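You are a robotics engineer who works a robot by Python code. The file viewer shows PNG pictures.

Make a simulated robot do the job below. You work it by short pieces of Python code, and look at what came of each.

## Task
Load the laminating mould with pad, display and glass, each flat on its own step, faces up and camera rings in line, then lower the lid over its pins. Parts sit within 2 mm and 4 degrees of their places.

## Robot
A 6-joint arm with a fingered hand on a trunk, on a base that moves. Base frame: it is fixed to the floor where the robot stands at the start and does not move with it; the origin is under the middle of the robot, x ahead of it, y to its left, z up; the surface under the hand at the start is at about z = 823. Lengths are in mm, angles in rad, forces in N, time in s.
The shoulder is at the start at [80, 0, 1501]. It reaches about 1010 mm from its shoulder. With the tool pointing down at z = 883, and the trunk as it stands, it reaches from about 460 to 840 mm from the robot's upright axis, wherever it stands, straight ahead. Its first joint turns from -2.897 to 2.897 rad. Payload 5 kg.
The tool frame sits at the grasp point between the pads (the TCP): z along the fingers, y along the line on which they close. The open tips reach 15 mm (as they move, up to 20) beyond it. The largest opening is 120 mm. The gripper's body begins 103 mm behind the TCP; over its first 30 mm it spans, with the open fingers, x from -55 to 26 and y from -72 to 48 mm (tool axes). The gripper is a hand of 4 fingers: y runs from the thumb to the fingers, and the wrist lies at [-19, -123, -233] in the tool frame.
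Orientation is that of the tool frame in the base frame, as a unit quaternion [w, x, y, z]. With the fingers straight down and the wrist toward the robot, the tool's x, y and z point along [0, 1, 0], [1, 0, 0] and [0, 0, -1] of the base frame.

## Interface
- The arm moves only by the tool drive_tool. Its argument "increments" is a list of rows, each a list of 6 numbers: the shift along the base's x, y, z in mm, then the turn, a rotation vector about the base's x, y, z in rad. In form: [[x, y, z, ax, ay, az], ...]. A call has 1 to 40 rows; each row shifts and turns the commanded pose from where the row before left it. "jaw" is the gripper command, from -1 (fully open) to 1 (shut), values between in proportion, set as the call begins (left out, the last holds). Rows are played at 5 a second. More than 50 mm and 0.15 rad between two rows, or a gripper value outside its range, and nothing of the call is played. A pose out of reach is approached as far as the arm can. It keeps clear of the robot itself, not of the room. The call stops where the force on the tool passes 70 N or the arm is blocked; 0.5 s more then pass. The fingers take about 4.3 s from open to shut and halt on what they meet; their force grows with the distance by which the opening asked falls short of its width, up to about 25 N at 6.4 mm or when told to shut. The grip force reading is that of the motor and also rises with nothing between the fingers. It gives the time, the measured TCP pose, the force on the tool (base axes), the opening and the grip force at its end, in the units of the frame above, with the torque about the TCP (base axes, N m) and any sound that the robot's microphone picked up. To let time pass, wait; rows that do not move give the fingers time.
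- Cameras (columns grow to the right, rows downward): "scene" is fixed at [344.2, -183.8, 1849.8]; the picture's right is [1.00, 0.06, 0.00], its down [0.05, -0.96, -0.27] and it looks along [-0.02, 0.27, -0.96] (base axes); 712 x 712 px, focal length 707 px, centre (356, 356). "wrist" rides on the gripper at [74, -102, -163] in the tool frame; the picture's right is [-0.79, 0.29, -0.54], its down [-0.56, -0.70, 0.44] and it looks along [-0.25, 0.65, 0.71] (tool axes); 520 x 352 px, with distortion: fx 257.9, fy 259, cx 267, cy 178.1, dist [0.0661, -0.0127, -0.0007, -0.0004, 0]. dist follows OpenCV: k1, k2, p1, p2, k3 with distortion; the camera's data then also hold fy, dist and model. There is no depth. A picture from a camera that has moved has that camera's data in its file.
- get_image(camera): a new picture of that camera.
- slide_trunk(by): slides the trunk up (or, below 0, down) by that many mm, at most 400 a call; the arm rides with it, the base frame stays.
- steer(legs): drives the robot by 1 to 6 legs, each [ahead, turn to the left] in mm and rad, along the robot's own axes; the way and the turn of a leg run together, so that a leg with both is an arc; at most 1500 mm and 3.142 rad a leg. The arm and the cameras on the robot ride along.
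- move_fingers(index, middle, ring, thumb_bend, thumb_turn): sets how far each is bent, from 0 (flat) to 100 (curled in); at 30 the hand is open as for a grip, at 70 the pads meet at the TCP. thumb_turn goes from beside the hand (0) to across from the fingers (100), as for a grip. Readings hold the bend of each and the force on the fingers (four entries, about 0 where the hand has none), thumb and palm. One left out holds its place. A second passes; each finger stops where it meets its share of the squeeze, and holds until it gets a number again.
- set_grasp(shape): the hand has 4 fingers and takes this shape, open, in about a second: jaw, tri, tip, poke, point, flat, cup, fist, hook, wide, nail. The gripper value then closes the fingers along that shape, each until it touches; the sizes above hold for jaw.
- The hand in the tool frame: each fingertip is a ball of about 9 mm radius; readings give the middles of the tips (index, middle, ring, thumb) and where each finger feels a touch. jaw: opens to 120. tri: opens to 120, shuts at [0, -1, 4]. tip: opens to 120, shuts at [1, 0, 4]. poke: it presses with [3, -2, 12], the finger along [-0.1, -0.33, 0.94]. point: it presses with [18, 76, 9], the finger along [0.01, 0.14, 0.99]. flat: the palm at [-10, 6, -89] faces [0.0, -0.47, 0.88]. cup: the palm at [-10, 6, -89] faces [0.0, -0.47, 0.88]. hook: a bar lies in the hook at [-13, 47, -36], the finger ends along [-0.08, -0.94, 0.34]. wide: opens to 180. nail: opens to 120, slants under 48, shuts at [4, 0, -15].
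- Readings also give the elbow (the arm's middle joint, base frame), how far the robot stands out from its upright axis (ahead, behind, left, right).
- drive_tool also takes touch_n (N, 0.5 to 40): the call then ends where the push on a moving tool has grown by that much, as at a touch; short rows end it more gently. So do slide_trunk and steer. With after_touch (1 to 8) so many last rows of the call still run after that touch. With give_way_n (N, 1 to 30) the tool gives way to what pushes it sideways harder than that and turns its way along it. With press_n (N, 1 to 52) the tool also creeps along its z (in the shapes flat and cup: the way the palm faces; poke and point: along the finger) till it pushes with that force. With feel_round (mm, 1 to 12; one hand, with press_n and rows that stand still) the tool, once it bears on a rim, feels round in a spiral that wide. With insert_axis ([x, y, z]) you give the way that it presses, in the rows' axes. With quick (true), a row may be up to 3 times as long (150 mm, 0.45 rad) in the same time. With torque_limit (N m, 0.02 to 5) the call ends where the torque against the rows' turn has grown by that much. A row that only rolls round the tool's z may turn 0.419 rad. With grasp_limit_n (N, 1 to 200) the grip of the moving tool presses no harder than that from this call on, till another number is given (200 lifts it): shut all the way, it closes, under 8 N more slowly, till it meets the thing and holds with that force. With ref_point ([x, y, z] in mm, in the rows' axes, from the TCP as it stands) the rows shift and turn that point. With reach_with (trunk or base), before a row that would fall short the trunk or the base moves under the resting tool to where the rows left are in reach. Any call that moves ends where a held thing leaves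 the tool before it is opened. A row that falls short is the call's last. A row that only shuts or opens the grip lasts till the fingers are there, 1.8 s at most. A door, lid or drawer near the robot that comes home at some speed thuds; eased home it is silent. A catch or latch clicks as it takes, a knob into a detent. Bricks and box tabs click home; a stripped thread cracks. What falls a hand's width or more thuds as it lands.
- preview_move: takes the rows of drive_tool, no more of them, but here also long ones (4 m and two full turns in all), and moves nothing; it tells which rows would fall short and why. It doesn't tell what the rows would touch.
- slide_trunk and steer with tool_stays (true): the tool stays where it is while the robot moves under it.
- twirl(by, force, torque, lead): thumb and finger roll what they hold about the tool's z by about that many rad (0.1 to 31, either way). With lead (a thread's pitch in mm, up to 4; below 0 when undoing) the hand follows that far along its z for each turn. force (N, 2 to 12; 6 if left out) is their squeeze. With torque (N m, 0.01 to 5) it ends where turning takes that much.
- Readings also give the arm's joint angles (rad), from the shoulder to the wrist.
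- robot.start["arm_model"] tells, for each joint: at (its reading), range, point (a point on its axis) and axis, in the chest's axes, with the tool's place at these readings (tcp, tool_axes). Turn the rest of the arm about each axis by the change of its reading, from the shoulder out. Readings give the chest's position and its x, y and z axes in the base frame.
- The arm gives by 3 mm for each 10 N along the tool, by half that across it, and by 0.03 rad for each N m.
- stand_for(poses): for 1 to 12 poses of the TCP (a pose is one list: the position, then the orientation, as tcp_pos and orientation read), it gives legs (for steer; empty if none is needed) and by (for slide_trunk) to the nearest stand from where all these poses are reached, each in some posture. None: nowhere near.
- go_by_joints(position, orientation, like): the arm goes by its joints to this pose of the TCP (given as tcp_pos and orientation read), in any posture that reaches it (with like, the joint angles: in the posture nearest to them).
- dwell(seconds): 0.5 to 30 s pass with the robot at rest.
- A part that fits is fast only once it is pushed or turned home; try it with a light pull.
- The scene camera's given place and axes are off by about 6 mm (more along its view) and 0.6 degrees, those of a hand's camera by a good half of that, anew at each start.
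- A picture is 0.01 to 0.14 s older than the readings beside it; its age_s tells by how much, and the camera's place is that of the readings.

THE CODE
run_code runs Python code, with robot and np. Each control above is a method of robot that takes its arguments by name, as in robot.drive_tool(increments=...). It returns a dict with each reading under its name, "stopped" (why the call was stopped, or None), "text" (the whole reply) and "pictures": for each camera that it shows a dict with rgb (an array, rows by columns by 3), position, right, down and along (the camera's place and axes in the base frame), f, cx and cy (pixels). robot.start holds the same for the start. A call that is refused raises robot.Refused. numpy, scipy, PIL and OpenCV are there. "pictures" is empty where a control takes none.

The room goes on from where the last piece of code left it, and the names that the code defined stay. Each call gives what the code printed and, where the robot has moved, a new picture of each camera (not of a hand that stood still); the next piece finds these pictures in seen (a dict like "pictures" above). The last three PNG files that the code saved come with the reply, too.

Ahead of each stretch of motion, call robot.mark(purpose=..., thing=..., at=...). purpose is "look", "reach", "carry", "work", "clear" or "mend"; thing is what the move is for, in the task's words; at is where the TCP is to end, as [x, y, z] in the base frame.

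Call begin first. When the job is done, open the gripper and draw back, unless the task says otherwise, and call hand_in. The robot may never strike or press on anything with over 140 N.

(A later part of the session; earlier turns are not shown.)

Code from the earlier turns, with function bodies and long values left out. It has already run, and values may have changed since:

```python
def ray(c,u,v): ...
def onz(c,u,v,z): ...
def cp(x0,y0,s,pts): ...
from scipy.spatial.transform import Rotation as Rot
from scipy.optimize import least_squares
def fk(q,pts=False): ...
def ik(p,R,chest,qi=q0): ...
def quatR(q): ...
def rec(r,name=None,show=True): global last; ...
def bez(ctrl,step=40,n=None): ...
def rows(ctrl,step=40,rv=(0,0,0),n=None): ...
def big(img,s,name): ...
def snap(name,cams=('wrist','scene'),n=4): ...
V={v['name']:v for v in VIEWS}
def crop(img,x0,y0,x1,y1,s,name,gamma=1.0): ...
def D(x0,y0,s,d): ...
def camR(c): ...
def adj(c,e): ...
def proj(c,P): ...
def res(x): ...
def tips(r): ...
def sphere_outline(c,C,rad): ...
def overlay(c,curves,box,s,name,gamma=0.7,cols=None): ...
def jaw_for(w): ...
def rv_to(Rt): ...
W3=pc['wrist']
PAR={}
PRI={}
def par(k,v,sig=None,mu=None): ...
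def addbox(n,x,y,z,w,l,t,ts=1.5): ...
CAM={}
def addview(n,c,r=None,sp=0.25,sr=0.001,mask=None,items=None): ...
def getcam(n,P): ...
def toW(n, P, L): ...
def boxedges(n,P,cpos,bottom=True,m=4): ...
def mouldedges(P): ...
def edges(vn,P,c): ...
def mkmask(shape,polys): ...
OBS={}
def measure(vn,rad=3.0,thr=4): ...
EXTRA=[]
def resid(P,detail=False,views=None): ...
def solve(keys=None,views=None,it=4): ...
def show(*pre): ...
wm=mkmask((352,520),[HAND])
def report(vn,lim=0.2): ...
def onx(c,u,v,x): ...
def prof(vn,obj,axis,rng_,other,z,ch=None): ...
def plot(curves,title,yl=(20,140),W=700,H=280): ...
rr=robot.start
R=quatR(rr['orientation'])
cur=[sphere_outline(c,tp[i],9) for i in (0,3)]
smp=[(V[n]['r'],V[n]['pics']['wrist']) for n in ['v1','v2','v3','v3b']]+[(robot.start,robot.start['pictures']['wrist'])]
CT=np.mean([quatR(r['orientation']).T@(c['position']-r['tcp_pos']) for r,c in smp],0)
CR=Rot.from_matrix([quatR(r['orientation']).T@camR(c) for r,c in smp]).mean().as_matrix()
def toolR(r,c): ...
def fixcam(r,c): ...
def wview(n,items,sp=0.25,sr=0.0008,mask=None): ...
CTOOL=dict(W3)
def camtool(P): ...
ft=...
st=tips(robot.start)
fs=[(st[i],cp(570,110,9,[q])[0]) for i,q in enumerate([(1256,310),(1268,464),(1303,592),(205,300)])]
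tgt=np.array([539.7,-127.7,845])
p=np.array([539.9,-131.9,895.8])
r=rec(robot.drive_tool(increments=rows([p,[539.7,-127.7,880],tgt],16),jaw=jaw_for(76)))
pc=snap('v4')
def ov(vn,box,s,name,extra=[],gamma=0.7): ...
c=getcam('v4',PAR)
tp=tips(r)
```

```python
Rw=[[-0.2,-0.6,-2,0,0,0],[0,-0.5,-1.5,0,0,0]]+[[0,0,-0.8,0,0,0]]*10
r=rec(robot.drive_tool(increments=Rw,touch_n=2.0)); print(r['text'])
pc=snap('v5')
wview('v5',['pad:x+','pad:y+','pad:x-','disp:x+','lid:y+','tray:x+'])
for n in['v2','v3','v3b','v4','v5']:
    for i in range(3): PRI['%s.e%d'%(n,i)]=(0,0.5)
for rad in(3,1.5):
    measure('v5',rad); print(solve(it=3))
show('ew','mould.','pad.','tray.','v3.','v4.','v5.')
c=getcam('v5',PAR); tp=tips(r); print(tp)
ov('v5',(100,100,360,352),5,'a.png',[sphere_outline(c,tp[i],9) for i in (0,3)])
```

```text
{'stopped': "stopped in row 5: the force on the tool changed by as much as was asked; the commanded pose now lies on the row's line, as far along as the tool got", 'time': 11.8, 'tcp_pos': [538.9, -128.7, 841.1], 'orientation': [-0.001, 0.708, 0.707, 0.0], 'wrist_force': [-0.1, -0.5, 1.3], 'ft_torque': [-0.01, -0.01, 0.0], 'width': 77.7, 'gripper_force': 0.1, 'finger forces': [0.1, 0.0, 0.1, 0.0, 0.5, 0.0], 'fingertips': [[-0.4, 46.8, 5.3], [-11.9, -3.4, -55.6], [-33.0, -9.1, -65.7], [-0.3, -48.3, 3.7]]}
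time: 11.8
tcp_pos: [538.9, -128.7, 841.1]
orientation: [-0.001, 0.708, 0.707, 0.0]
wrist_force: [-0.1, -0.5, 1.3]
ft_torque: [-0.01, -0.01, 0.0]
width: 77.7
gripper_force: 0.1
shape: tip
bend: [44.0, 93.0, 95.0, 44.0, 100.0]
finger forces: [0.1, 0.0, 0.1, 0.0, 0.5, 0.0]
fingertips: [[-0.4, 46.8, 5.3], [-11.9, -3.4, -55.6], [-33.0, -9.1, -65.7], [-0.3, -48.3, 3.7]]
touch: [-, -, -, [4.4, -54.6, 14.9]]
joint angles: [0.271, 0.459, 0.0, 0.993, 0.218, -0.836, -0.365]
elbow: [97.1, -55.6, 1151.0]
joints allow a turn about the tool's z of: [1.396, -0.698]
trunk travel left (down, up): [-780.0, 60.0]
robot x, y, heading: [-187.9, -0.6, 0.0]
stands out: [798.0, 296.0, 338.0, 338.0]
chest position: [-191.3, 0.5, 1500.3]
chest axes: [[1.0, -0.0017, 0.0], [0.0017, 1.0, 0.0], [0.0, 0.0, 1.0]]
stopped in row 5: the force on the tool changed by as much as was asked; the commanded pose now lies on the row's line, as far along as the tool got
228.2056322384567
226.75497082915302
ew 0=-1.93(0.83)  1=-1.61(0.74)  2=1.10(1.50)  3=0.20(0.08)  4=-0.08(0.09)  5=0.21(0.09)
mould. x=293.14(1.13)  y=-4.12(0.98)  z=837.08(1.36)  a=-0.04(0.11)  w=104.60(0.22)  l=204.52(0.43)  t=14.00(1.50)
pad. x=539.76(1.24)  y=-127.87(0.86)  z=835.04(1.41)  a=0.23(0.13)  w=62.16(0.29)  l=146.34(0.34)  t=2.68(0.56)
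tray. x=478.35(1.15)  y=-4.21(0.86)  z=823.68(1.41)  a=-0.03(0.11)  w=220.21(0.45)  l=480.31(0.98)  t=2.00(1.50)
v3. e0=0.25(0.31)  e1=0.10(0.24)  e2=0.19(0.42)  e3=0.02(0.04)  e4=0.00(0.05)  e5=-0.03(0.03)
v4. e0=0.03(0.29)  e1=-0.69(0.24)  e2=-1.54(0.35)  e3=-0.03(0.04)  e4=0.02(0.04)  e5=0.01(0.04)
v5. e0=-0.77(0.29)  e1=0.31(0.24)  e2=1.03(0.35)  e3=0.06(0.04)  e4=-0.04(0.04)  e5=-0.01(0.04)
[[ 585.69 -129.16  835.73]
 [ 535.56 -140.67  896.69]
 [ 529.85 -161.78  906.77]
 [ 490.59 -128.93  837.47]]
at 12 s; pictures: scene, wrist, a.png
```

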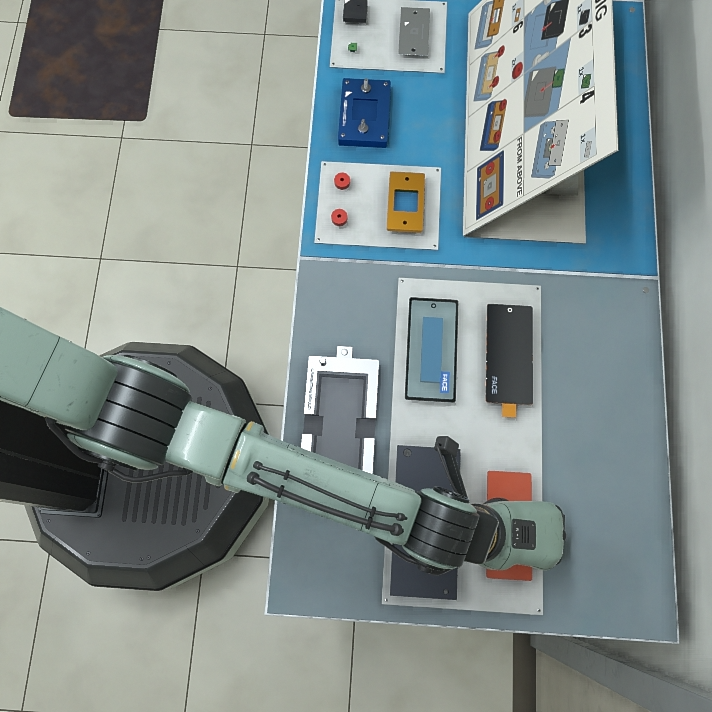

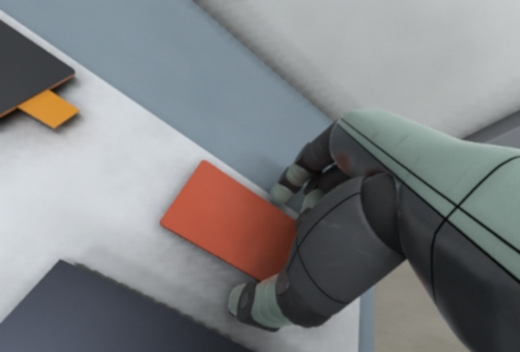

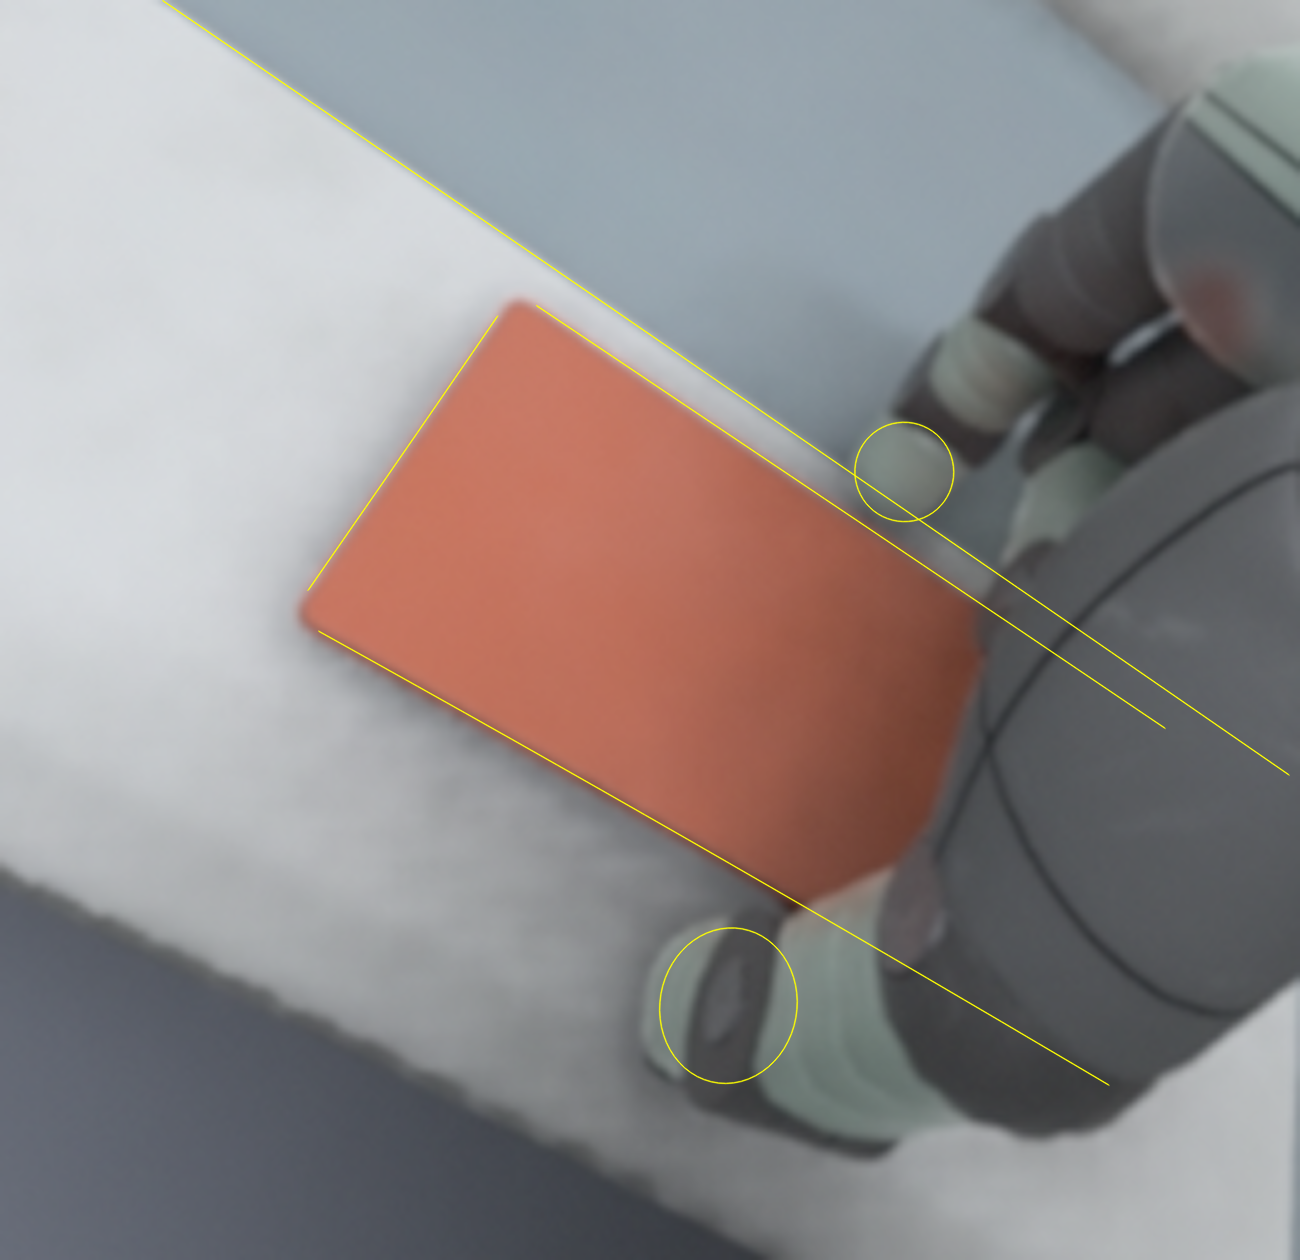

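```python
r=rec(robot.dwell(seconds=0.5)); print(r.get('touch'),r.get('mean force'))
pc=snap('v5b')
wview('v5b',['pad:x+','pad:y+','pad:x-','disp:x+','lid:y+','tray:x+'],sp=0.4)
for rad in(3,1.5):
    measure('v5b',rad); print(solve(it=3))
show('ew','mould.','pad.','tray.','v3.','v4.','v5.','v5b.')
for n in['v4','v5','v5b']: report(n,0.1); print(getcam(n,PAR)['position'])
```

```text
{'stopped': None, 'time': 12.3, 'tcp_pos': [538.9, -128.7, 841.1], 'orientation': [-0.001, 0.708, 0.707, 0.0], 'wrist_force': [0.4, -0.6, 0.5], 'ft_torque': [0.02, 0.02, 0.01], 'width': 77.7, 'gripper_force': 0.1, 'finger forces': [0.1, 0.1, 0.0, 0.0, 0.5, 0.0], 'fingertips': [[-0.4, 46.8, 5.3], [-11.9, -3.4, -55.6], [-33.0, -9.1, -65.7], [-0.3, -48.3, 3.7]]}
[None, None, None, [4.8, -54.0, 14.6]] [0.33, -0.35, 0.69]
264.44855240628317
256.1955760631689
ew 0=-1.96(0.83)  1=-1.46(0.73)  2=1.01(1.49)  3=0.21(0.08)  4=-0.07(0.09)  5=0.21(0.09)
mould. x=293.06(1.12)  y=-4.25(0.97)  z=836.59(1.35)  a=-0.03(0.11)  w=104.72(0.22)  l=204.75(0.42)  t=14.00(1.50)
pad. x=540.01(1.23)  y=-128.09(0.86)  z=834.53(1.40)  a=0.27(0.13)  w=62.13(0.29)  l=146.50(0.34)  t=2.34(0.55)
tray. x=478.49(1.14)  y=-4.29(0.86)  z=823.10(1.40)  a=-0.01(0.11)  w=220.45(0.45)  l=480.88(0.97)  t=2.00(1.50)
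v3. e0=0.29(0.30)  e1=-0.00(0.21)  e2=0.19(0.42)  e3=0.01(0.04)  e4=0.00(0.05)  e5=-0.02(0.03)
v4. e0=0.36(0.26)  e1=-0.76(0.21)  e2=-1.95(0.33)  e3=-0.05(0.04)  e4=0.04(0.04)  e5=0.01(0.04)
v5. e0=-0.47(0.26)  e1=0.24(0.21)  e2=0.65(0.32)  e3=0.04(0.04)  e4=-0.03(0.04)  e5=-0.01(0.04)
v5b. e0=-0.48(0.24)  e1=0.24(0.21)  e2=0.66(0.29)  e3=0.05(0.04)  e4=-0.04(0.04)  e5=-0.01(0.04)
v4 [('pad:x+', 32, -0.21, 0.05), ('pad:y+', 27, 0.12, 0.06), ('pad:x-', 16, 0.45, 0.36)]
[ 440.72  -50.94 1005.09]
v5 [('pad:y+', 27, -0.11, 0.07), ('pad:x-', 34, -0.3, 0.75)]
[ 438.52  -52.91 1003.49]
v5b [('pad:x+', 30, 0.1, 0.05), ('pad:y+', 27, -0.13, 0.06), ('pad:x-', 30, -0.28, 0.47)]
[ 438.48  -52.94 1003.48]
at 12 s; pictures: scene, wrist
```

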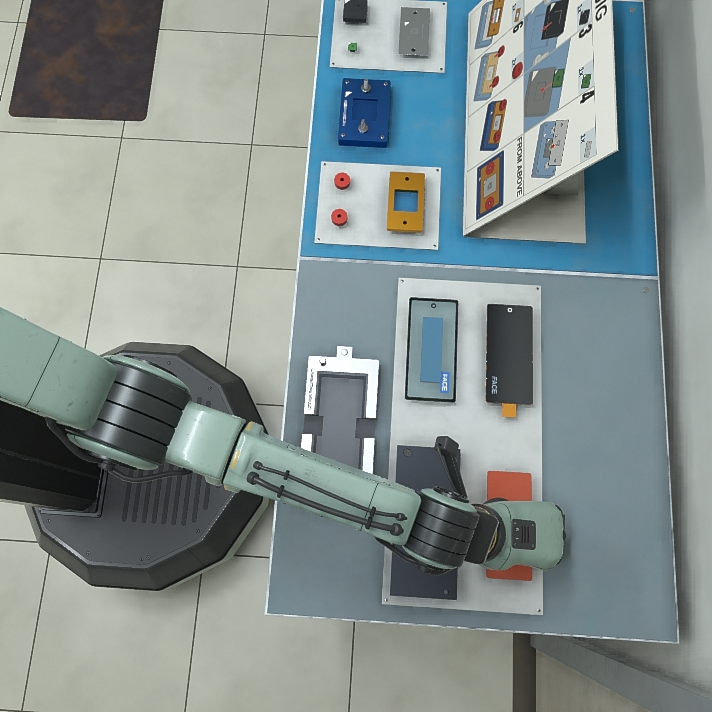

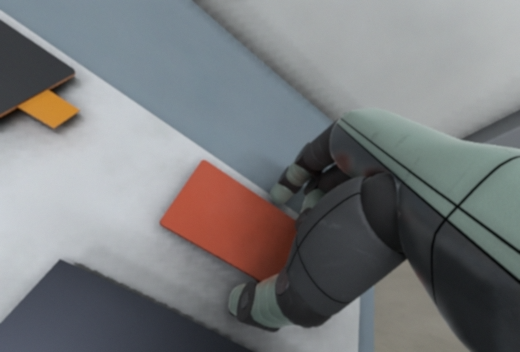

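```python
for n in['v4','v5','v5b']: CAM[n]['items']=['pad:x+','pad:y+','disp:x+','lid:y+','tray:x+']
for n in ['v3b','v5b']:
    CAM.pop(n); OBS.pop(n)
    for i in range(6): PAR.pop('%s.e%d'%(n,i)); PRI.pop('%s.e%d'%(n,i))
EXTRA.append(lambda P:(P['tray.z']-(841.1+P['v5.e2']-14.8))/0.3)
PRI['glass.z']=(836,5); EXTRA.append(lambda P:(P['glass.z']-P['disp.z'])/0.5)
for n in CAM: CAM[n]['c']['raw']=CAM[n]['c'].get('avg',CAM[n]['c']['rgb'].astype(np.float32))
for g in (2.2,1.5,1.0):
    for n in CAM:
        if n!='S0': CAM[n]['c']['avg']=255*(CAM[n]['c']['raw']/255)**g
    for rad in(2,1.5):
        for vn in CAM: measure(vn,rad,thr=2)
        chi=solve(it=3)
    print('gamma',g,chi)
    show('ew','mould.','pk.','nt.','fl.','tab.','pad.','disp.','lid.','tray.','v1.','v2.','v3.','v4.','v5.')
    print([f(PAR) for f in EXTRA])
```

```text
gamma 2.2 181.54587878971745
ew 0=-1.72(0.83)  1=-2.12(0.72)  2=-0.41(1.05)  3=0.16(0.08)  4=-0.03(0.09)  5=0.29(0.09)
mould. x=292.68(1.04)  y=-3.52(0.94)  z=839.22(0.58)  a=-0.15(0.11)  w=104.10(0.21)  l=203.84(0.41)  t=14.00(1.50)
pk. w=75.53(0.17)  l=160.38(0.33)
nt. w=29.70(0.15)
fl. z=830.40(0.64)  nw=47.84(0.17)
tab. z=826.09(0.63)  w=23.13(0.15)  l=246.40(0.51)
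pad. x=538.56(0.97)  y=-127.17(0.82)  z=837.78(0.61)  a=0.06(0.14)  w=62.09(0.28)  l=146.13(0.32)  t=3.82(0.62)
disp. x=537.91(0.91)  y=120.79(0.82)  z=837.34(0.58)  a=-0.13(0.14)  w=68.21(0.27)  l=152.34(0.36)  t=1.37(0.47)
lid. x=422.32(0.99)  y=-128.77(0.88)  z=844.43(0.63)  a=-0.07(0.13)  w=89.77(0.28)  l=203.40(0.41)  t=6.50(0.55)
tray. x=477.34(0.92)  y=-3.98(0.84)  z=826.27(0.47)  a=-0.12(0.11)  w=219.38(0.40)  l=478.77(0.89)  t=2.00(1.50)
v1. e0=-0.18(0.32)  e1=0.55(0.28)  e2=-0.53(0.35)  e3=0.01(0.05)  e4=0.04(0.05)  e5=0.03(0.04)
v2. e0=0.48(0.39)  e1=-0.45(0.40)  e2=0.87(0.37)  e3=-0.02(0.04)  e4=-0.03(0.04)  e5=0.01(0.04)
v3. e0=0.07(0.33)  e1=0.11(0.26)  e2=0.18(0.42)  e3=0.01(0.04)  e4=0.00(0.05)  e5=-0.03(0.04)
v4. e0=-0.60(0.34)  e1=-0.73(0.26)  e2=-0.75(0.39)  e3=-0.00(0.04)  e4=-0.00(0.05)  e5=0.02(0.04)
v5. e0=0.30(0.34)  e1=0.45(0.26)  e2=0.07(0.38)  e3=0.01(0.04)  e4=-0.00(0.05)  e5=-0.02(0.04)
[array([-0.15,  0.18, -0.5 , -0.16, -0.4 , -0.27, -0.36, -0.29, -0.33,  0.38]), array([-0.28,  0.28,  0.04, -0.01, -0.1 , -0.05, -0.14,  0.06]), np.float64(-0.34776511452643416), np.float64(-0.02681031212932794)]
gamma 1.5 162.50817746890007
ew 0=-1.71(0.83)  1=-2.09(0.72)  2=-0.48(1.05)  3=0.16(0.08)  4=-0.05(0.09)  5=0.27(0.09)
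mould. x=292.52(1.04)  y=-3.52(0.94)  z=839.35(0.58)  a=-0.12(0.11)  w=104.24(0.21)  l=203.96(0.41)  t=14.00(1.50)
pk. w=75.33(0.17)  l=160.24(0.33)
nt. w=29.42(0.15)
fl. z=830.60(0.64)  nw=47.95(0.17)
tab. z=826.20(0.63)  w=23.23(0.15)  l=246.50(0.51)
pad. x=538.36(0.97)  y=-127.22(0.82)  z=837.62(0.60)  a=0.08(0.14)  w=62.12(0.28)  l=146.04(0.32)  t=3.36(0.61)
disp. x=537.85(0.91)  y=120.98(0.82)  z=836.88(0.58)  a=-0.11(0.14)  w=68.21(0.27)  l=152.27(0.36)  t=1.48(0.47)
lid. x=422.15(0.99)  y=-128.80(0.88)  z=844.05(0.63)  a=-0.05(0.13)  w=89.87(0.28)  l=203.41(0.41)  t=5.28(0.55)
tray. x=477.19(0.92)  y=-3.90(0.84)  z=826.27(0.47)  a=-0.10(0.11)  w=219.52(0.40)  l=478.92(0.89)  t=2.00(1.50)
v1. e0=-0.16(0.32)  e1=0.54(0.28)  e2=-0.49(0.35)  e3=0.02(0.05)  e4=0.04(0.05)  e5=0.02(0.04)
v2. e0=0.49(0.39)  e1=-0.44(0.40)  e2=0.92(0.37)  e3=-0.03(0.04)  e4=-0.02(0.04)  e5=0.01(0.04)
v3. e0=0.11(0.33)  e1=0.12(0.26)  e2=0.13(0.42)  e3=0.01(0.04)  e4=0.00(0.05)  e5=-0.03(0.04)
v4. e0=-0.63(0.34)  e1=-0.73(0.26)  e2=-0.77(0.39)  e3=0.00(0.04)  e4=-0.00(0.05)  e5=0.02(0.04)
v5. e0=0.26(0.34)  e1=0.45(0.26)  e2=0.07(0.38)  e3=0.01(0.04)  e4=-0.00(0.05)  e5=-0.02(0.04)
[array([-0.12,  0.17, -0.47, -0.17, -0.37, -0.27, -0.32, -0.3 , -0.3 ,  0.37]), array([-0.29,  0.27,  0.03, -0.04, -0.12, -0.08, -0.14,  0.04]), np.float64(-0.32194627599210435), np.float64(-0.017533427064108764)]
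gamma 1.0 166.83954977329918
ew 0=-1.72(0.83)  1=-2.07(0.72)  2=-0.53(1.06)  3=0.16(0.08)  4=-0.06(0.09)  5=0.25(0.09)
mould. x=292.42(1.04)  y=-3.52(0.94)  z=839.43(0.58)  a=-0.10(0.11)  w=104.35(0.21)  l=204.05(0.41)  t=14.00(1.50)
pk. w=75.18(0.17)  l=160.14(0.33)
nt. w=29.22(0.15)
fl. z=830.74(0.64)  nw=48.03(0.17)
tab. z=826.26(0.63)  w=23.31(0.15)  l=246.58(0.52)
pad. x=538.22(0.97)  y=-127.24(0.82)  z=837.49(0.61)  a=0.09(0.14)  w=62.12(0.28)  l=145.96(0.32)  t=3.06(0.62)
disp. x=537.81(0.91)  y=121.13(0.83)  z=836.51(0.58)  a=-0.10(0.14)  w=68.20(0.27)  l=152.21(0.36)  t=1.56(0.47)
lid. x=422.03(0.99)  y=-128.81(0.88)  z=843.68(0.63)  a=-0.03(0.13)  w=89.95(0.29)  l=203.42(0.42)  t=4.27(0.55)
tray. x=477.08(0.92)  y=-3.83(0.85)  z=826.27(0.47)  a=-0.09(0.11)  w=219.62(0.40)  l=479.02(0.89)  t=2.00(1.50)
v1. e0=-0.15(0.32)  e1=0.55(0.28)  e2=-0.45(0.35)  e3=0.02(0.05)  e4=0.04(0.05)  e5=0.02(0.04)
v2. e0=0.49(0.39)  e1=-0.43(0.40)  e2=0.95(0.37)  e3=-0.04(0.04)  e4=-0.02(0.04)  e5=0.02(0.04)
v3. e0=0.14(0.33)  e1=0.13(0.26)  e2=0.09(0.42)  e3=0.02(0.04)  e4=0.00(0.05)  e5=-0.03(0.04)
v4. e0=-0.65(0.34)  e1=-0.74(0.26)  e2=-0.78(0.39)  e3=0.00(0.04)  e4=-0.00(0.05)  e5=0.02(0.04)
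v5. e0=0.23(0.34)  e1=0.45(0.26)  e2=0.06(0.38)  e3=0.01(0.04)  e4=-0.00(0.05)  e5=-0.02(0.04)
[array([-0.08,  0.17, -0.44, -0.16, -0.34, -0.27, -0.29, -0.3 , -0.27,  0.37]), array([-0.3 ,  0.24,  0.03, -0.07, -0.12, -0.12, -0.15,  0.03]), np.float64(-0.29703967226244765), np.float64(-0.010062587258289568)]
at 12 s; pictures: none, as the robot has not moved
```

```python
robot.mark(purpose='reach',thing='pad',at=[538.9,-127.5,844.4])
r=rec(robot.drive_tool(increments=[[0,0.4,1.8,0,0,0],[0,0.3,1.5,0,0,0]]))
Z=[0,0,0,0,0,0]
if abs(r['tcp_pos'][2]-844.4)<1.3:
    r=rec(robot.drive_tool(increments=[Z],jaw=1,grasp_limit_n=8)); print(r['text'])
pc=snap('v6')
crop(pc['wrist']['rgb'],100,100,360,352,5,'a.png',0.7)
```

```text
{'stopped': None, 'time': 12.9, 'tcp_pos': [538.9, -127.3, 843.7], 'orientation': [0.0, 0.708, 0.707, 0.0], 'wrist_force': [0.2, -0.2, 0.7], 'ft_torque': [0.02, 0.01, -0.02], 'width': 77.2, 'gripper_force': 0.0, 'finger forces': [0.0, 0.0, 0.1, 0.0, 0.0, 0.0], 'fingertips': [[-0.4, 46.8, 5.3], [-11.9, -3.4, -55.6], [-33.0, -9.1, -65.7], [-0.3, -48.3, 3.7]]}
{'stopped': None, 'time': 14.6, 'tcp_pos': [539.1, -127.5, 844.1], 'orientation': [0.0, 0.708, 0.707, 0.0], 'wrist_force': [0.0, -0.4, 0.5], 'ft_torque': [-0.01, 0.0, -0.02], 'width': 57.0, 'gripper_force': 7.4, 'finger forces': [6.5, 0.0, 0.0, 0.0, 6.2, 0.1], 'fingertips': [[0.1, 36.7, 5.0], [-12.0, -4.2, -60.6], [-33.0, -8.1, -71.0], [-0.1, -37.6, 2.6]]}
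time: 14.6
tcp_pos: [539.1, -127.5, 844.1]
orientation: [0.0, 0.708, 0.707, 0.0]
wrist_force: [0.0, -0.4, 0.5]
mean force: [-0.05, -0.09, 0.05]
ft_torque: [-0.01, 0.0, -0.02]
width: 57.0
gripper_force: 7.4
shape: tip
bend: [50.0, 96.0, 98.0, 51.0, 100.0]
finger forces: [6.5, 0.0, 0.0, 0.0, 6.2, 0.1]
fingertips: [[0.1, 36.7, 5.0], [-12.0, -4.2, -60.6], [-33.0, -8.1, -71.0], [-0.1, -37.6, 2.6]]
touch: [[-0.5, 31.4, 4.6], -, -, [-0.4, -30.5, 6.4]]
joint angles: [0.269, 0.454, 0.0, 1.011, 0.215, -0.848, -0.36]
elbow: [91.3, -57.0, 1152.2]
joints allow a turn about the tool's z of: [1.396, -0.698]
trunk travel left (down, up): [-780.0, 60.0]
robot x, y, heading: [-187.9, -0.6, 0.0]
stands out: [795.0, 296.0, 338.0, 338.0]
chest position: [-191.3, 0.5, 1500.3]
chest axes: [[1.0, -0.0018, 0.0001], [0.0018, 1.0, 0.0001], [-0.0001, -0.0001, 1.0]]
at 15 s; pictures: scene, wrist, a.png
```

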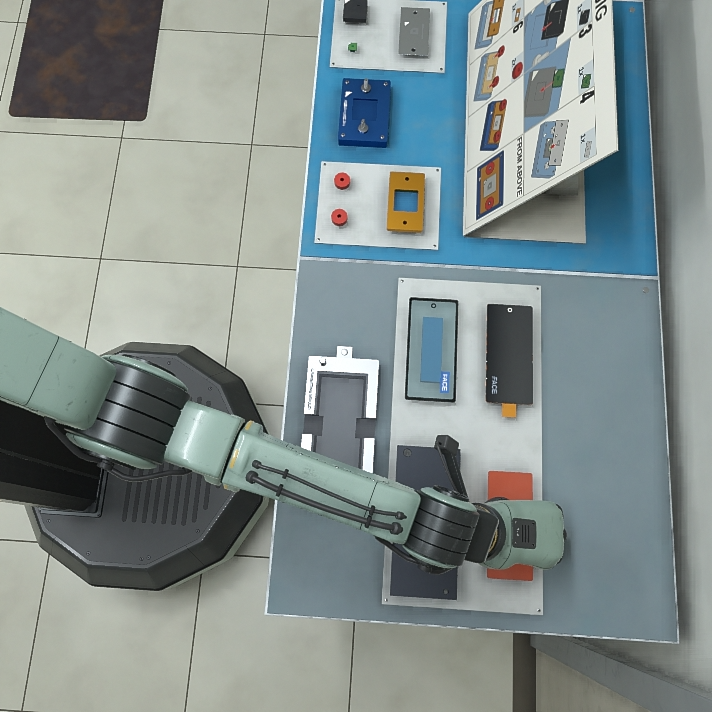

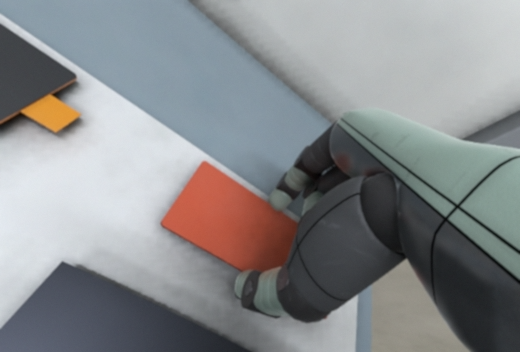

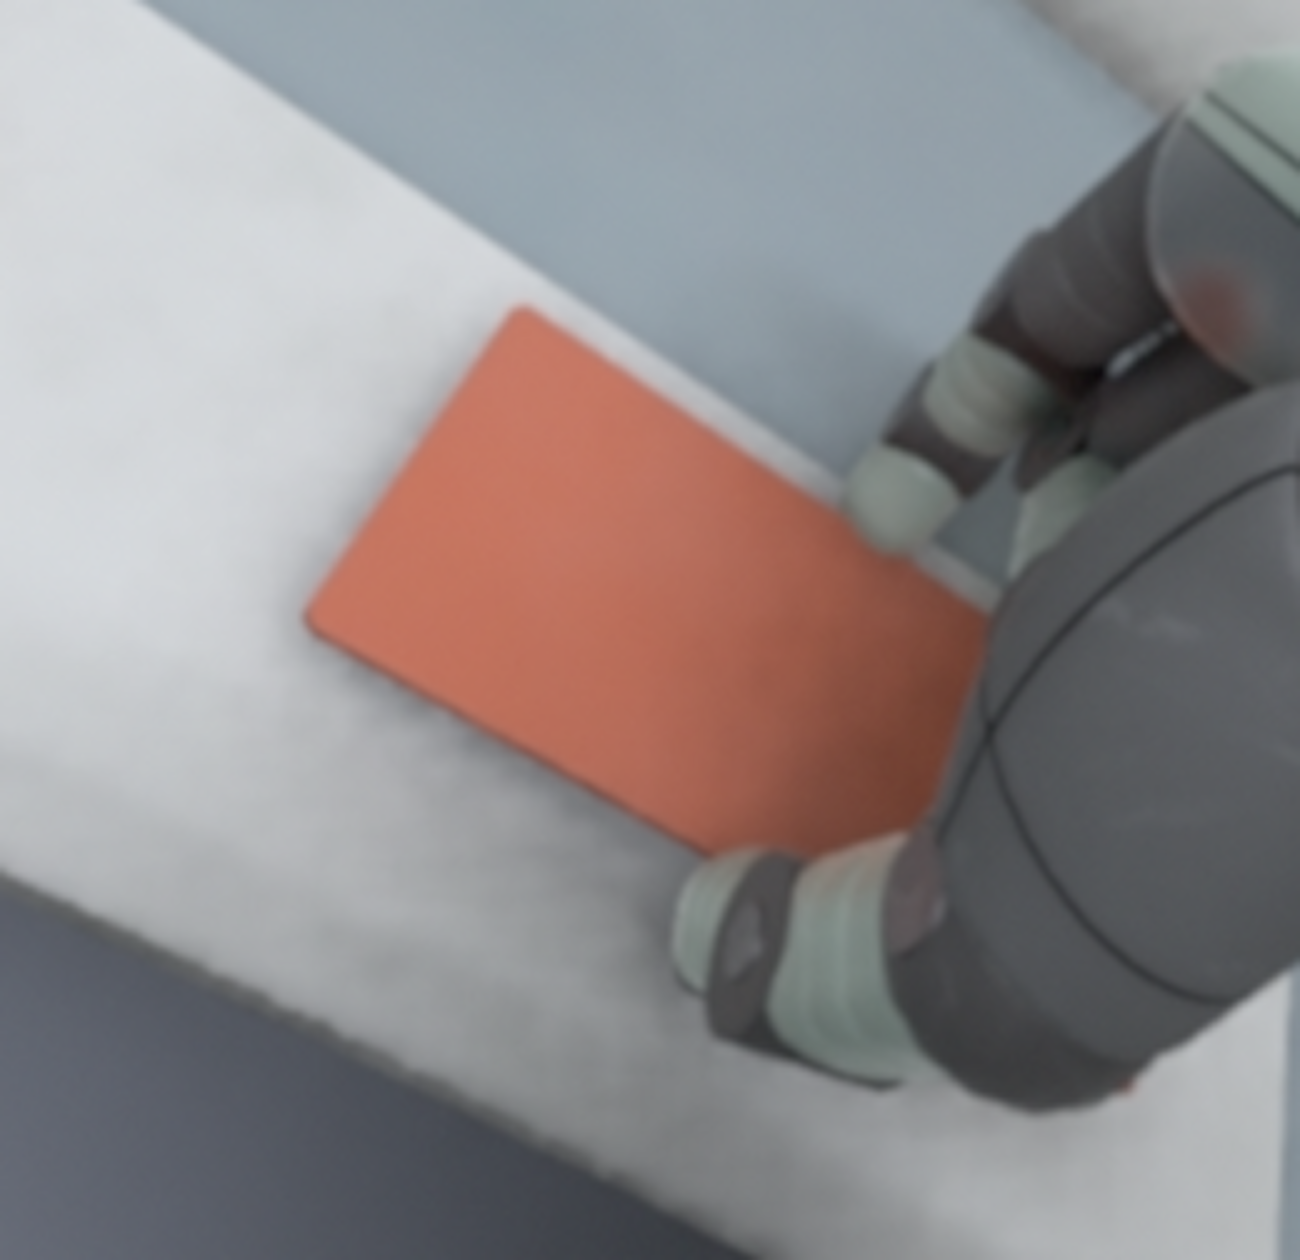

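```python
def addpose(n,x,y,z,a=0,sz=3,st=0.03):
    par(n+'.x',x,10);par(n+'.y',y,10);par(n+'.z',z,sz);par(n+'.a',a,0.1);par(n+'.sx',0,st);par(n+'.sy',0,st)
def keys(*pre): return [k for k in PAR if k.startswith(pre)]
HAND2=np.array([[520,135],[400,105],[340,100],[300,140],[262,192],[266,214],[290,220],[278,260],[228,265],[222,300],[270,330],[335,335],[335,352],[520,352]])
wm2=mkmask((352,520),[HAND2])
addpose('pad@6',PAR['pad.x'],PAR['pad.y'],PAR['pad.z'],sz=0.2,st=0.002)
wview('v6',['pad@6:x+','pad@6:y+','disp:x+','lid:y+','tray:x+'],sp=0.4,mask=wm2)
for rad in(3,1.5):
    measure('v6',rad); solve(keys('pad@6','v6.'),['v6'])
show('pad.','pad@6.','v6.'); report('v6',0.1)
kp=cp(375,435,5,[(265,421)])[0]
print([ (z,onz(getcam('S0',PAR),*kp,z)) for z in(855,865,875,885)])
robot.mark(purpose='carry',thing='pad',at=[292,-3.5,840.5])
r=rec(robot.drive_tool(increments=[[0,0,3,0,0,0],[0,0,6,0,0,0],[0,0,8,0,0,0],[0,0,8,0,0,0]])); print(r.get('touch'))
pc=snap('v7')
crop(pc['wrist']['rgb'],100,100,360,352,5,'a.png',0.7)
```

```text
pad. x=538.22(0.97)  y=-127.24(0.82)  z=837.49(0.61)  a=0.09(0.14)  w=62.12(0.28)  l=145.96(0.32)  t=3.06(0.62)
pad@6. x=539.98(0.30)  y=-127.27(0.12)  z=837.49(0.20)  a=0.01(0.23)  sx=0.00(0.11)  sy=-0.00(0.11)
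v6. e0=0.16(0.26)  e1=0.16(0.09)  e2=0.17(0.32)  e3=0.00(0.04)  e4=-0.01(0.05)  e5=-0.00(0.04)
v6 []
[(855, array([ 423.52, -127.68,  855.  ])), (865, array([ 422.62, -128.21,  865.  ])), (875, array([ 421.72, -128.73,  875.  ])), (885, array([ 420.82, -129.25,  885.  ]))]
{'stopped': None, 'time': 15.9, 'tcp_pos': [539.2, -127.3, 868.8], 'orientation': [0.0, 0.708, 0.707, 0.0], 'wrist_force': [-0.2, 0.0, -0.5], 'ft_torque': [0.0, 0.03, 0.01], 'width': 46.9, 'gripper_force': 8.3, 'finger forces': [6.8, 0.0, 0.0, 0.0, 7.0, 0.0], 'fingertips': [[-0.2, 32.3, 4.7], [-12.6, -3.1, -69.5], [-33.1, -4.7, -76.5], [-0.7, -33.6, 2.9]]}
[[0.2, 26.9, 5.2], None, None, [-6.7, -35.5, 14.4]]
at 16 s; pictures: scene, wrist, a.png
```

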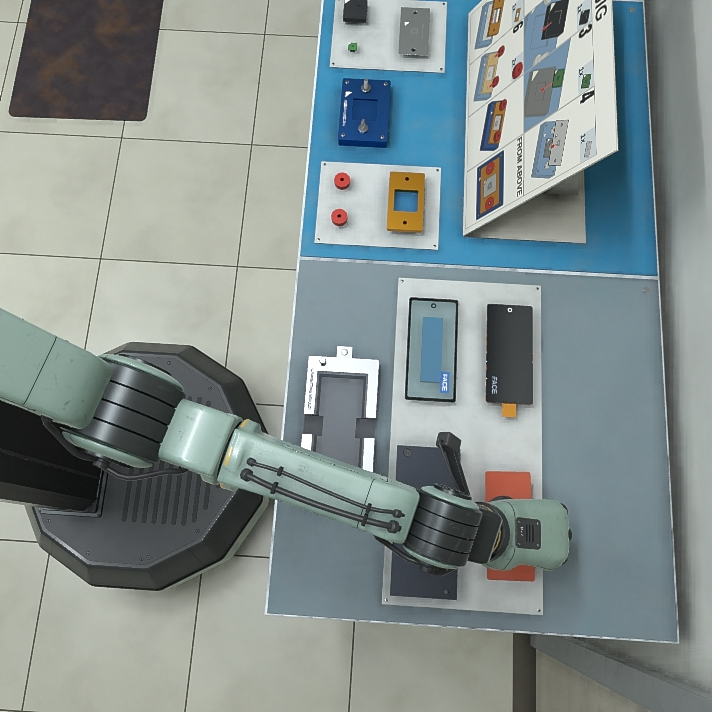

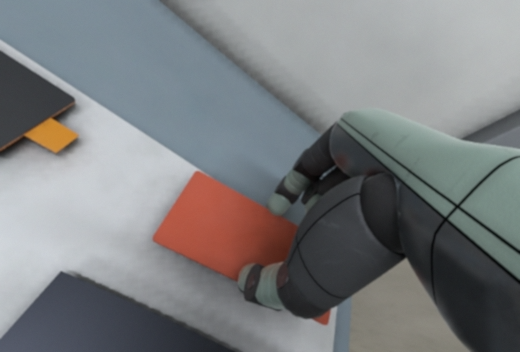

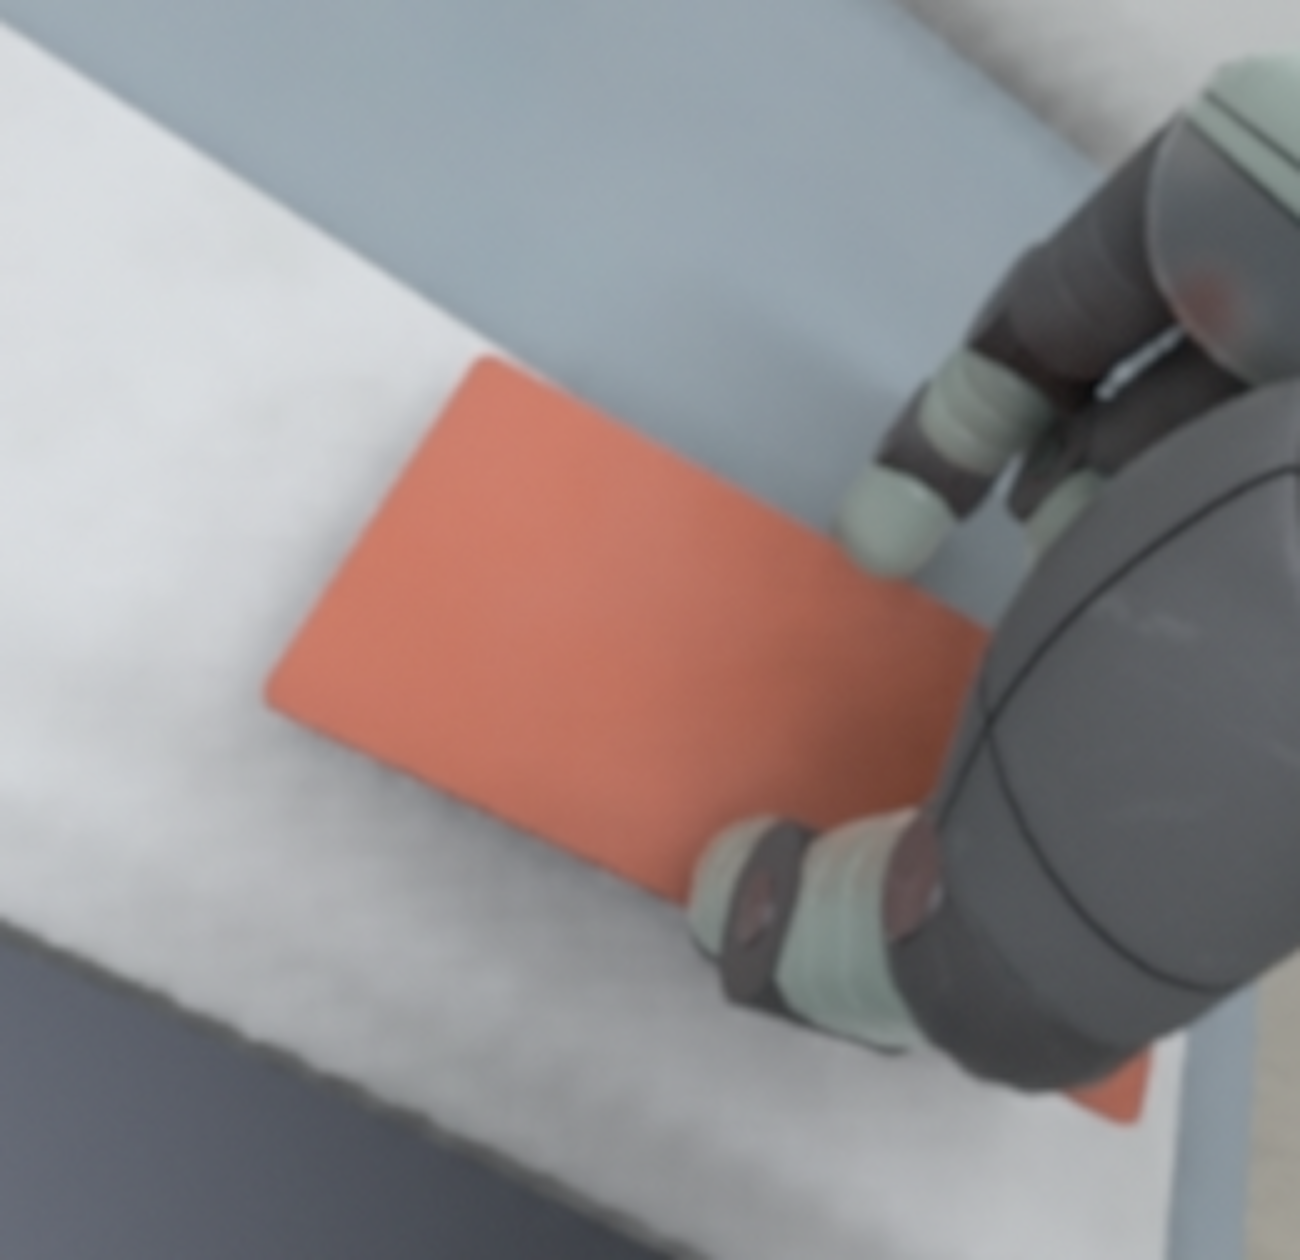

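```python
def toW(n,P,L):
    L=np.array(L,float); z0=P[n+'.z']; Lr=L-[0,0,z0]
    return Lr@objR(n,P).T+[P[n+'.x'],P[n+'.y'],z0]
def objR(n,P):
    a,sx,sy=P[n+'.a'],P.get(n+'.sx',0),P.get(n+'.sy',0)
    ca,sa,cx,s1,cy,s2=np.cos(a),np.sin(a),np.cos(sx),np.sin(sx),np.cos(sy),np.sin(sy)
    return np.array([[ca,-sa,0],[sa,ca,0],[0,0,1]])@np.array([[cx,0,-s1],[0,1,0],[s1,0,cx]])@np.array([[1,0,0],[0,cy,-s2],[0,s2,cy]])
addpose('pad@7',535,-127,859,sz=10,st=0.14)
PAR['pad@7.sx']=0.14
wview('v7',['pad@7:x+','pad@7:y+','pad@7:x-','disp:x+','lid:y+','tray:x+'],sp=0.4,mask=wm2)
c=getcam('v7',PAR)
pts=cp(100,100,5,[(258,702),(482,350),(1136,1130)])
ks=keys('pad@7')
def f(x):
    P=dict(PAR); P.update(zip(ks,x))
    X=toW('pad@7',P,[[-31,73,x[2]-1.5],[31,73,x[2]],[-31,-73,x[2]-1.5]])
    return np.r_[(proj(c,X)-pts).ravel(),(x[2]-859.5)/2,(x[4]-0.14)/0.03]
s=least_squares(f,[PAR[k] for k in ks]); PAR.update(zip(ks,s.x)); show('pad@7.')
for rad in(4,2,1.5):
    measure('v7',rad); solve(keys('pad@7','v7.'),['v7'])
show('pad@7.','v7.'); report('v7',0.1)
ov('v7',(100,100,360,352),5,'a.png')
crop(V['v7']['pics']['scene']['rgb'],440,440,600,620,6,'b.png')
```

```text
pad@7. x=534.36(0.00)  y=-127.92(0.00)  z=858.83(0.00)  a=1.91(0.00)  sx=7.92(0.00)  sy=-6.35(0.00)
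pad@7. x=532.39(2.43)  y=-127.67(0.17)  z=865.38(5.80)  a=1.47(0.33)  sx=1.87(4.75)  sy=-6.35(0.92)
v7. e0=0.29(0.25)  e1=-0.65(0.09)  e2=0.10(0.33)  e3=0.01(0.04)  e4=-0.01(0.05)  e5=-0.01(0.04)
v7 []
at 16 s; pictures: a.png, b.png
```

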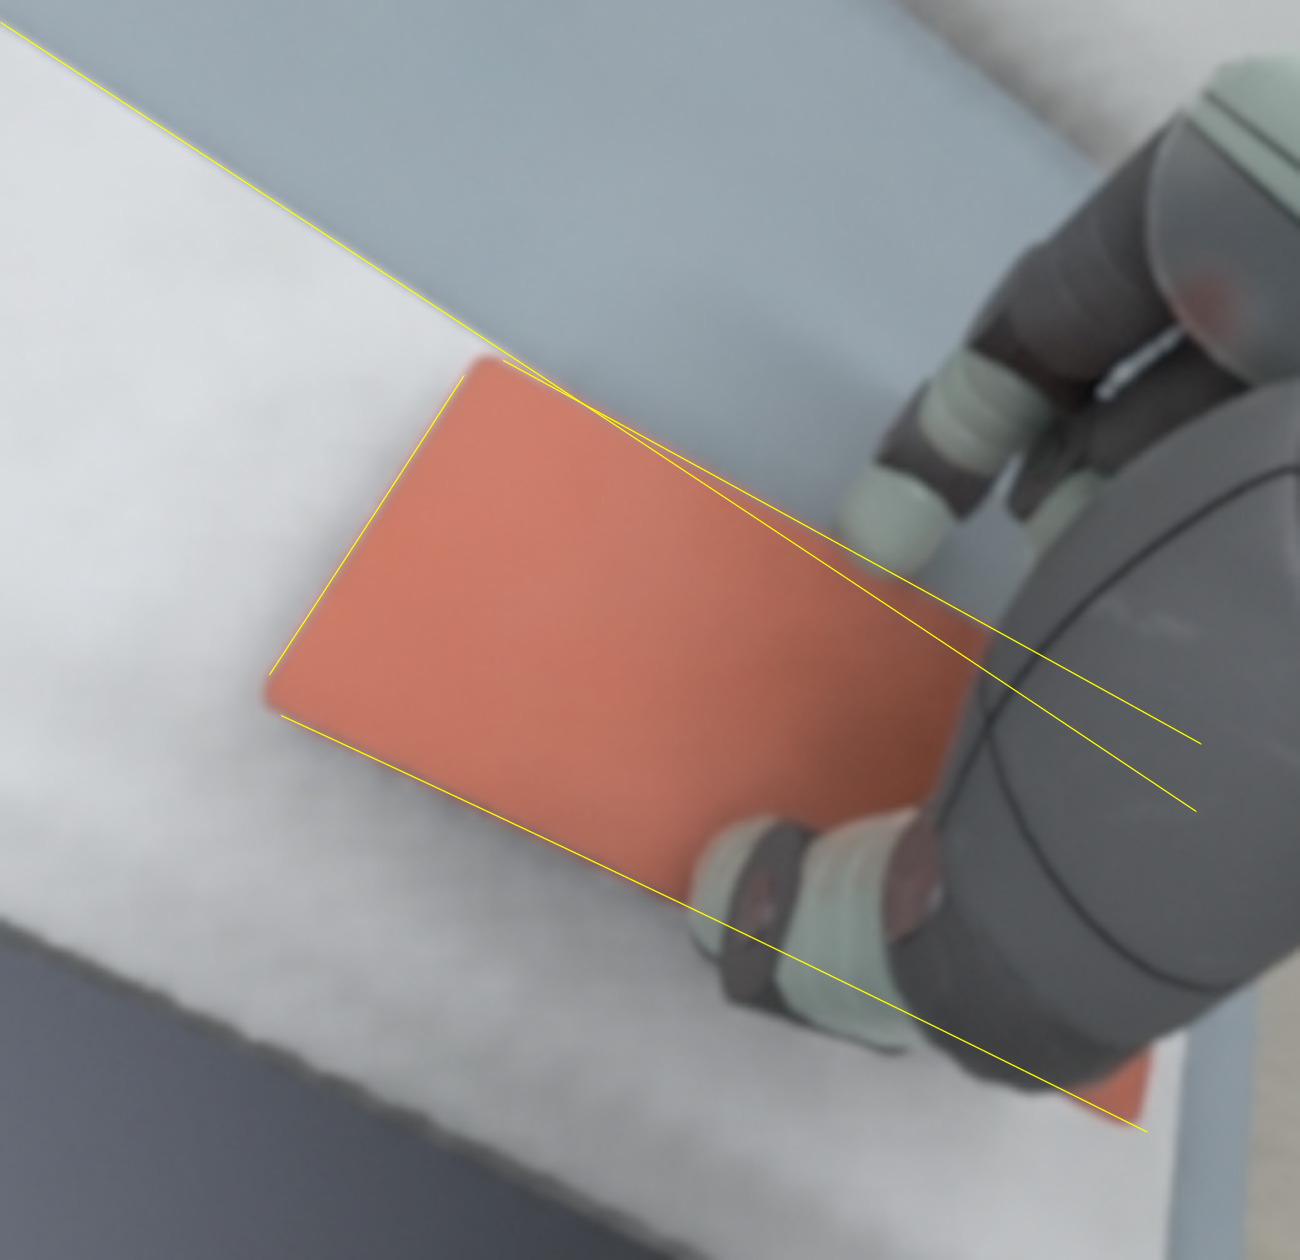

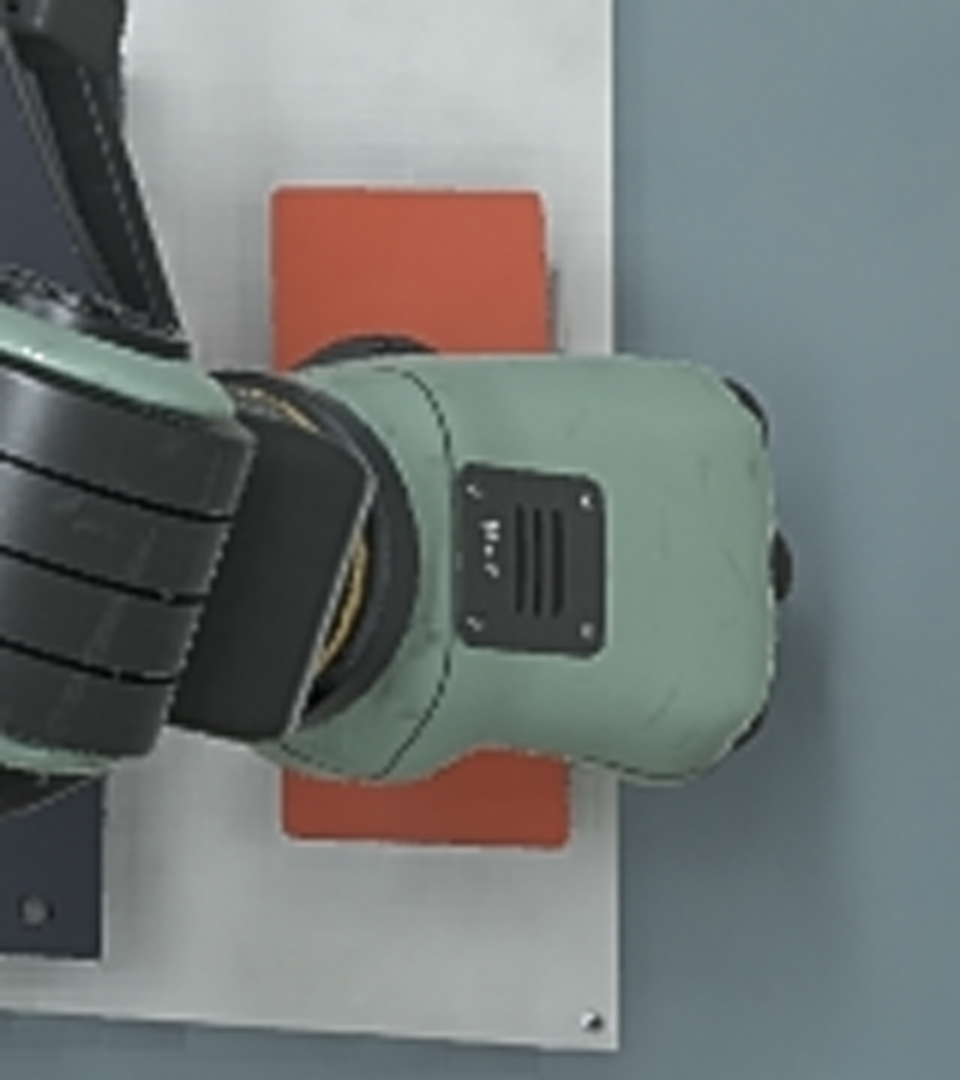

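```python
robot.mark(purpose='mend',thing='pad',at=[541.5,-127.3,849])
Rw=[[0.8,0,-3,0,0,0],[1,0,-4.5,0,0,0],[0.6,0,-3.5,0,0,0]]+[[0,0,-1.5,0,0,0]]*6
r=rec(robot.drive_tool(increments=Rw,touch_n=2.5)); print(r.get('touch'))
pc=snap('v8')
crop(pc['wrist']['rgb'],100,100,360,352,4,'a.png',0.7)
```

```text
{'stopped': None, 'time': 18.0, 'tcp_pos': [542.0, -126.5, 848.1], 'orientation': [0.0, 0.708, 0.707, 0.0], 'wrist_force': [0.3, -0.6, 1.0], 'ft_torque': [0.02, -0.02, -0.01], 'width': 46.9, 'gripper_force': 8.1, 'finger forces': [6.8, 0.0, 0.0, 0.0, 7.8, 0.1], 'fingertips': [[-0.2, 32.3, 4.7], [-12.6, -3.1, -69.5], [-33.1, -4.7, -76.5], [-0.7, -33.6, 2.9]]}
[[-0.6, 26.0, 4.9], None, None, [-6.7, -34.8, 13.7]]
at 18 s; pictures: scene, wrist, a.png
```

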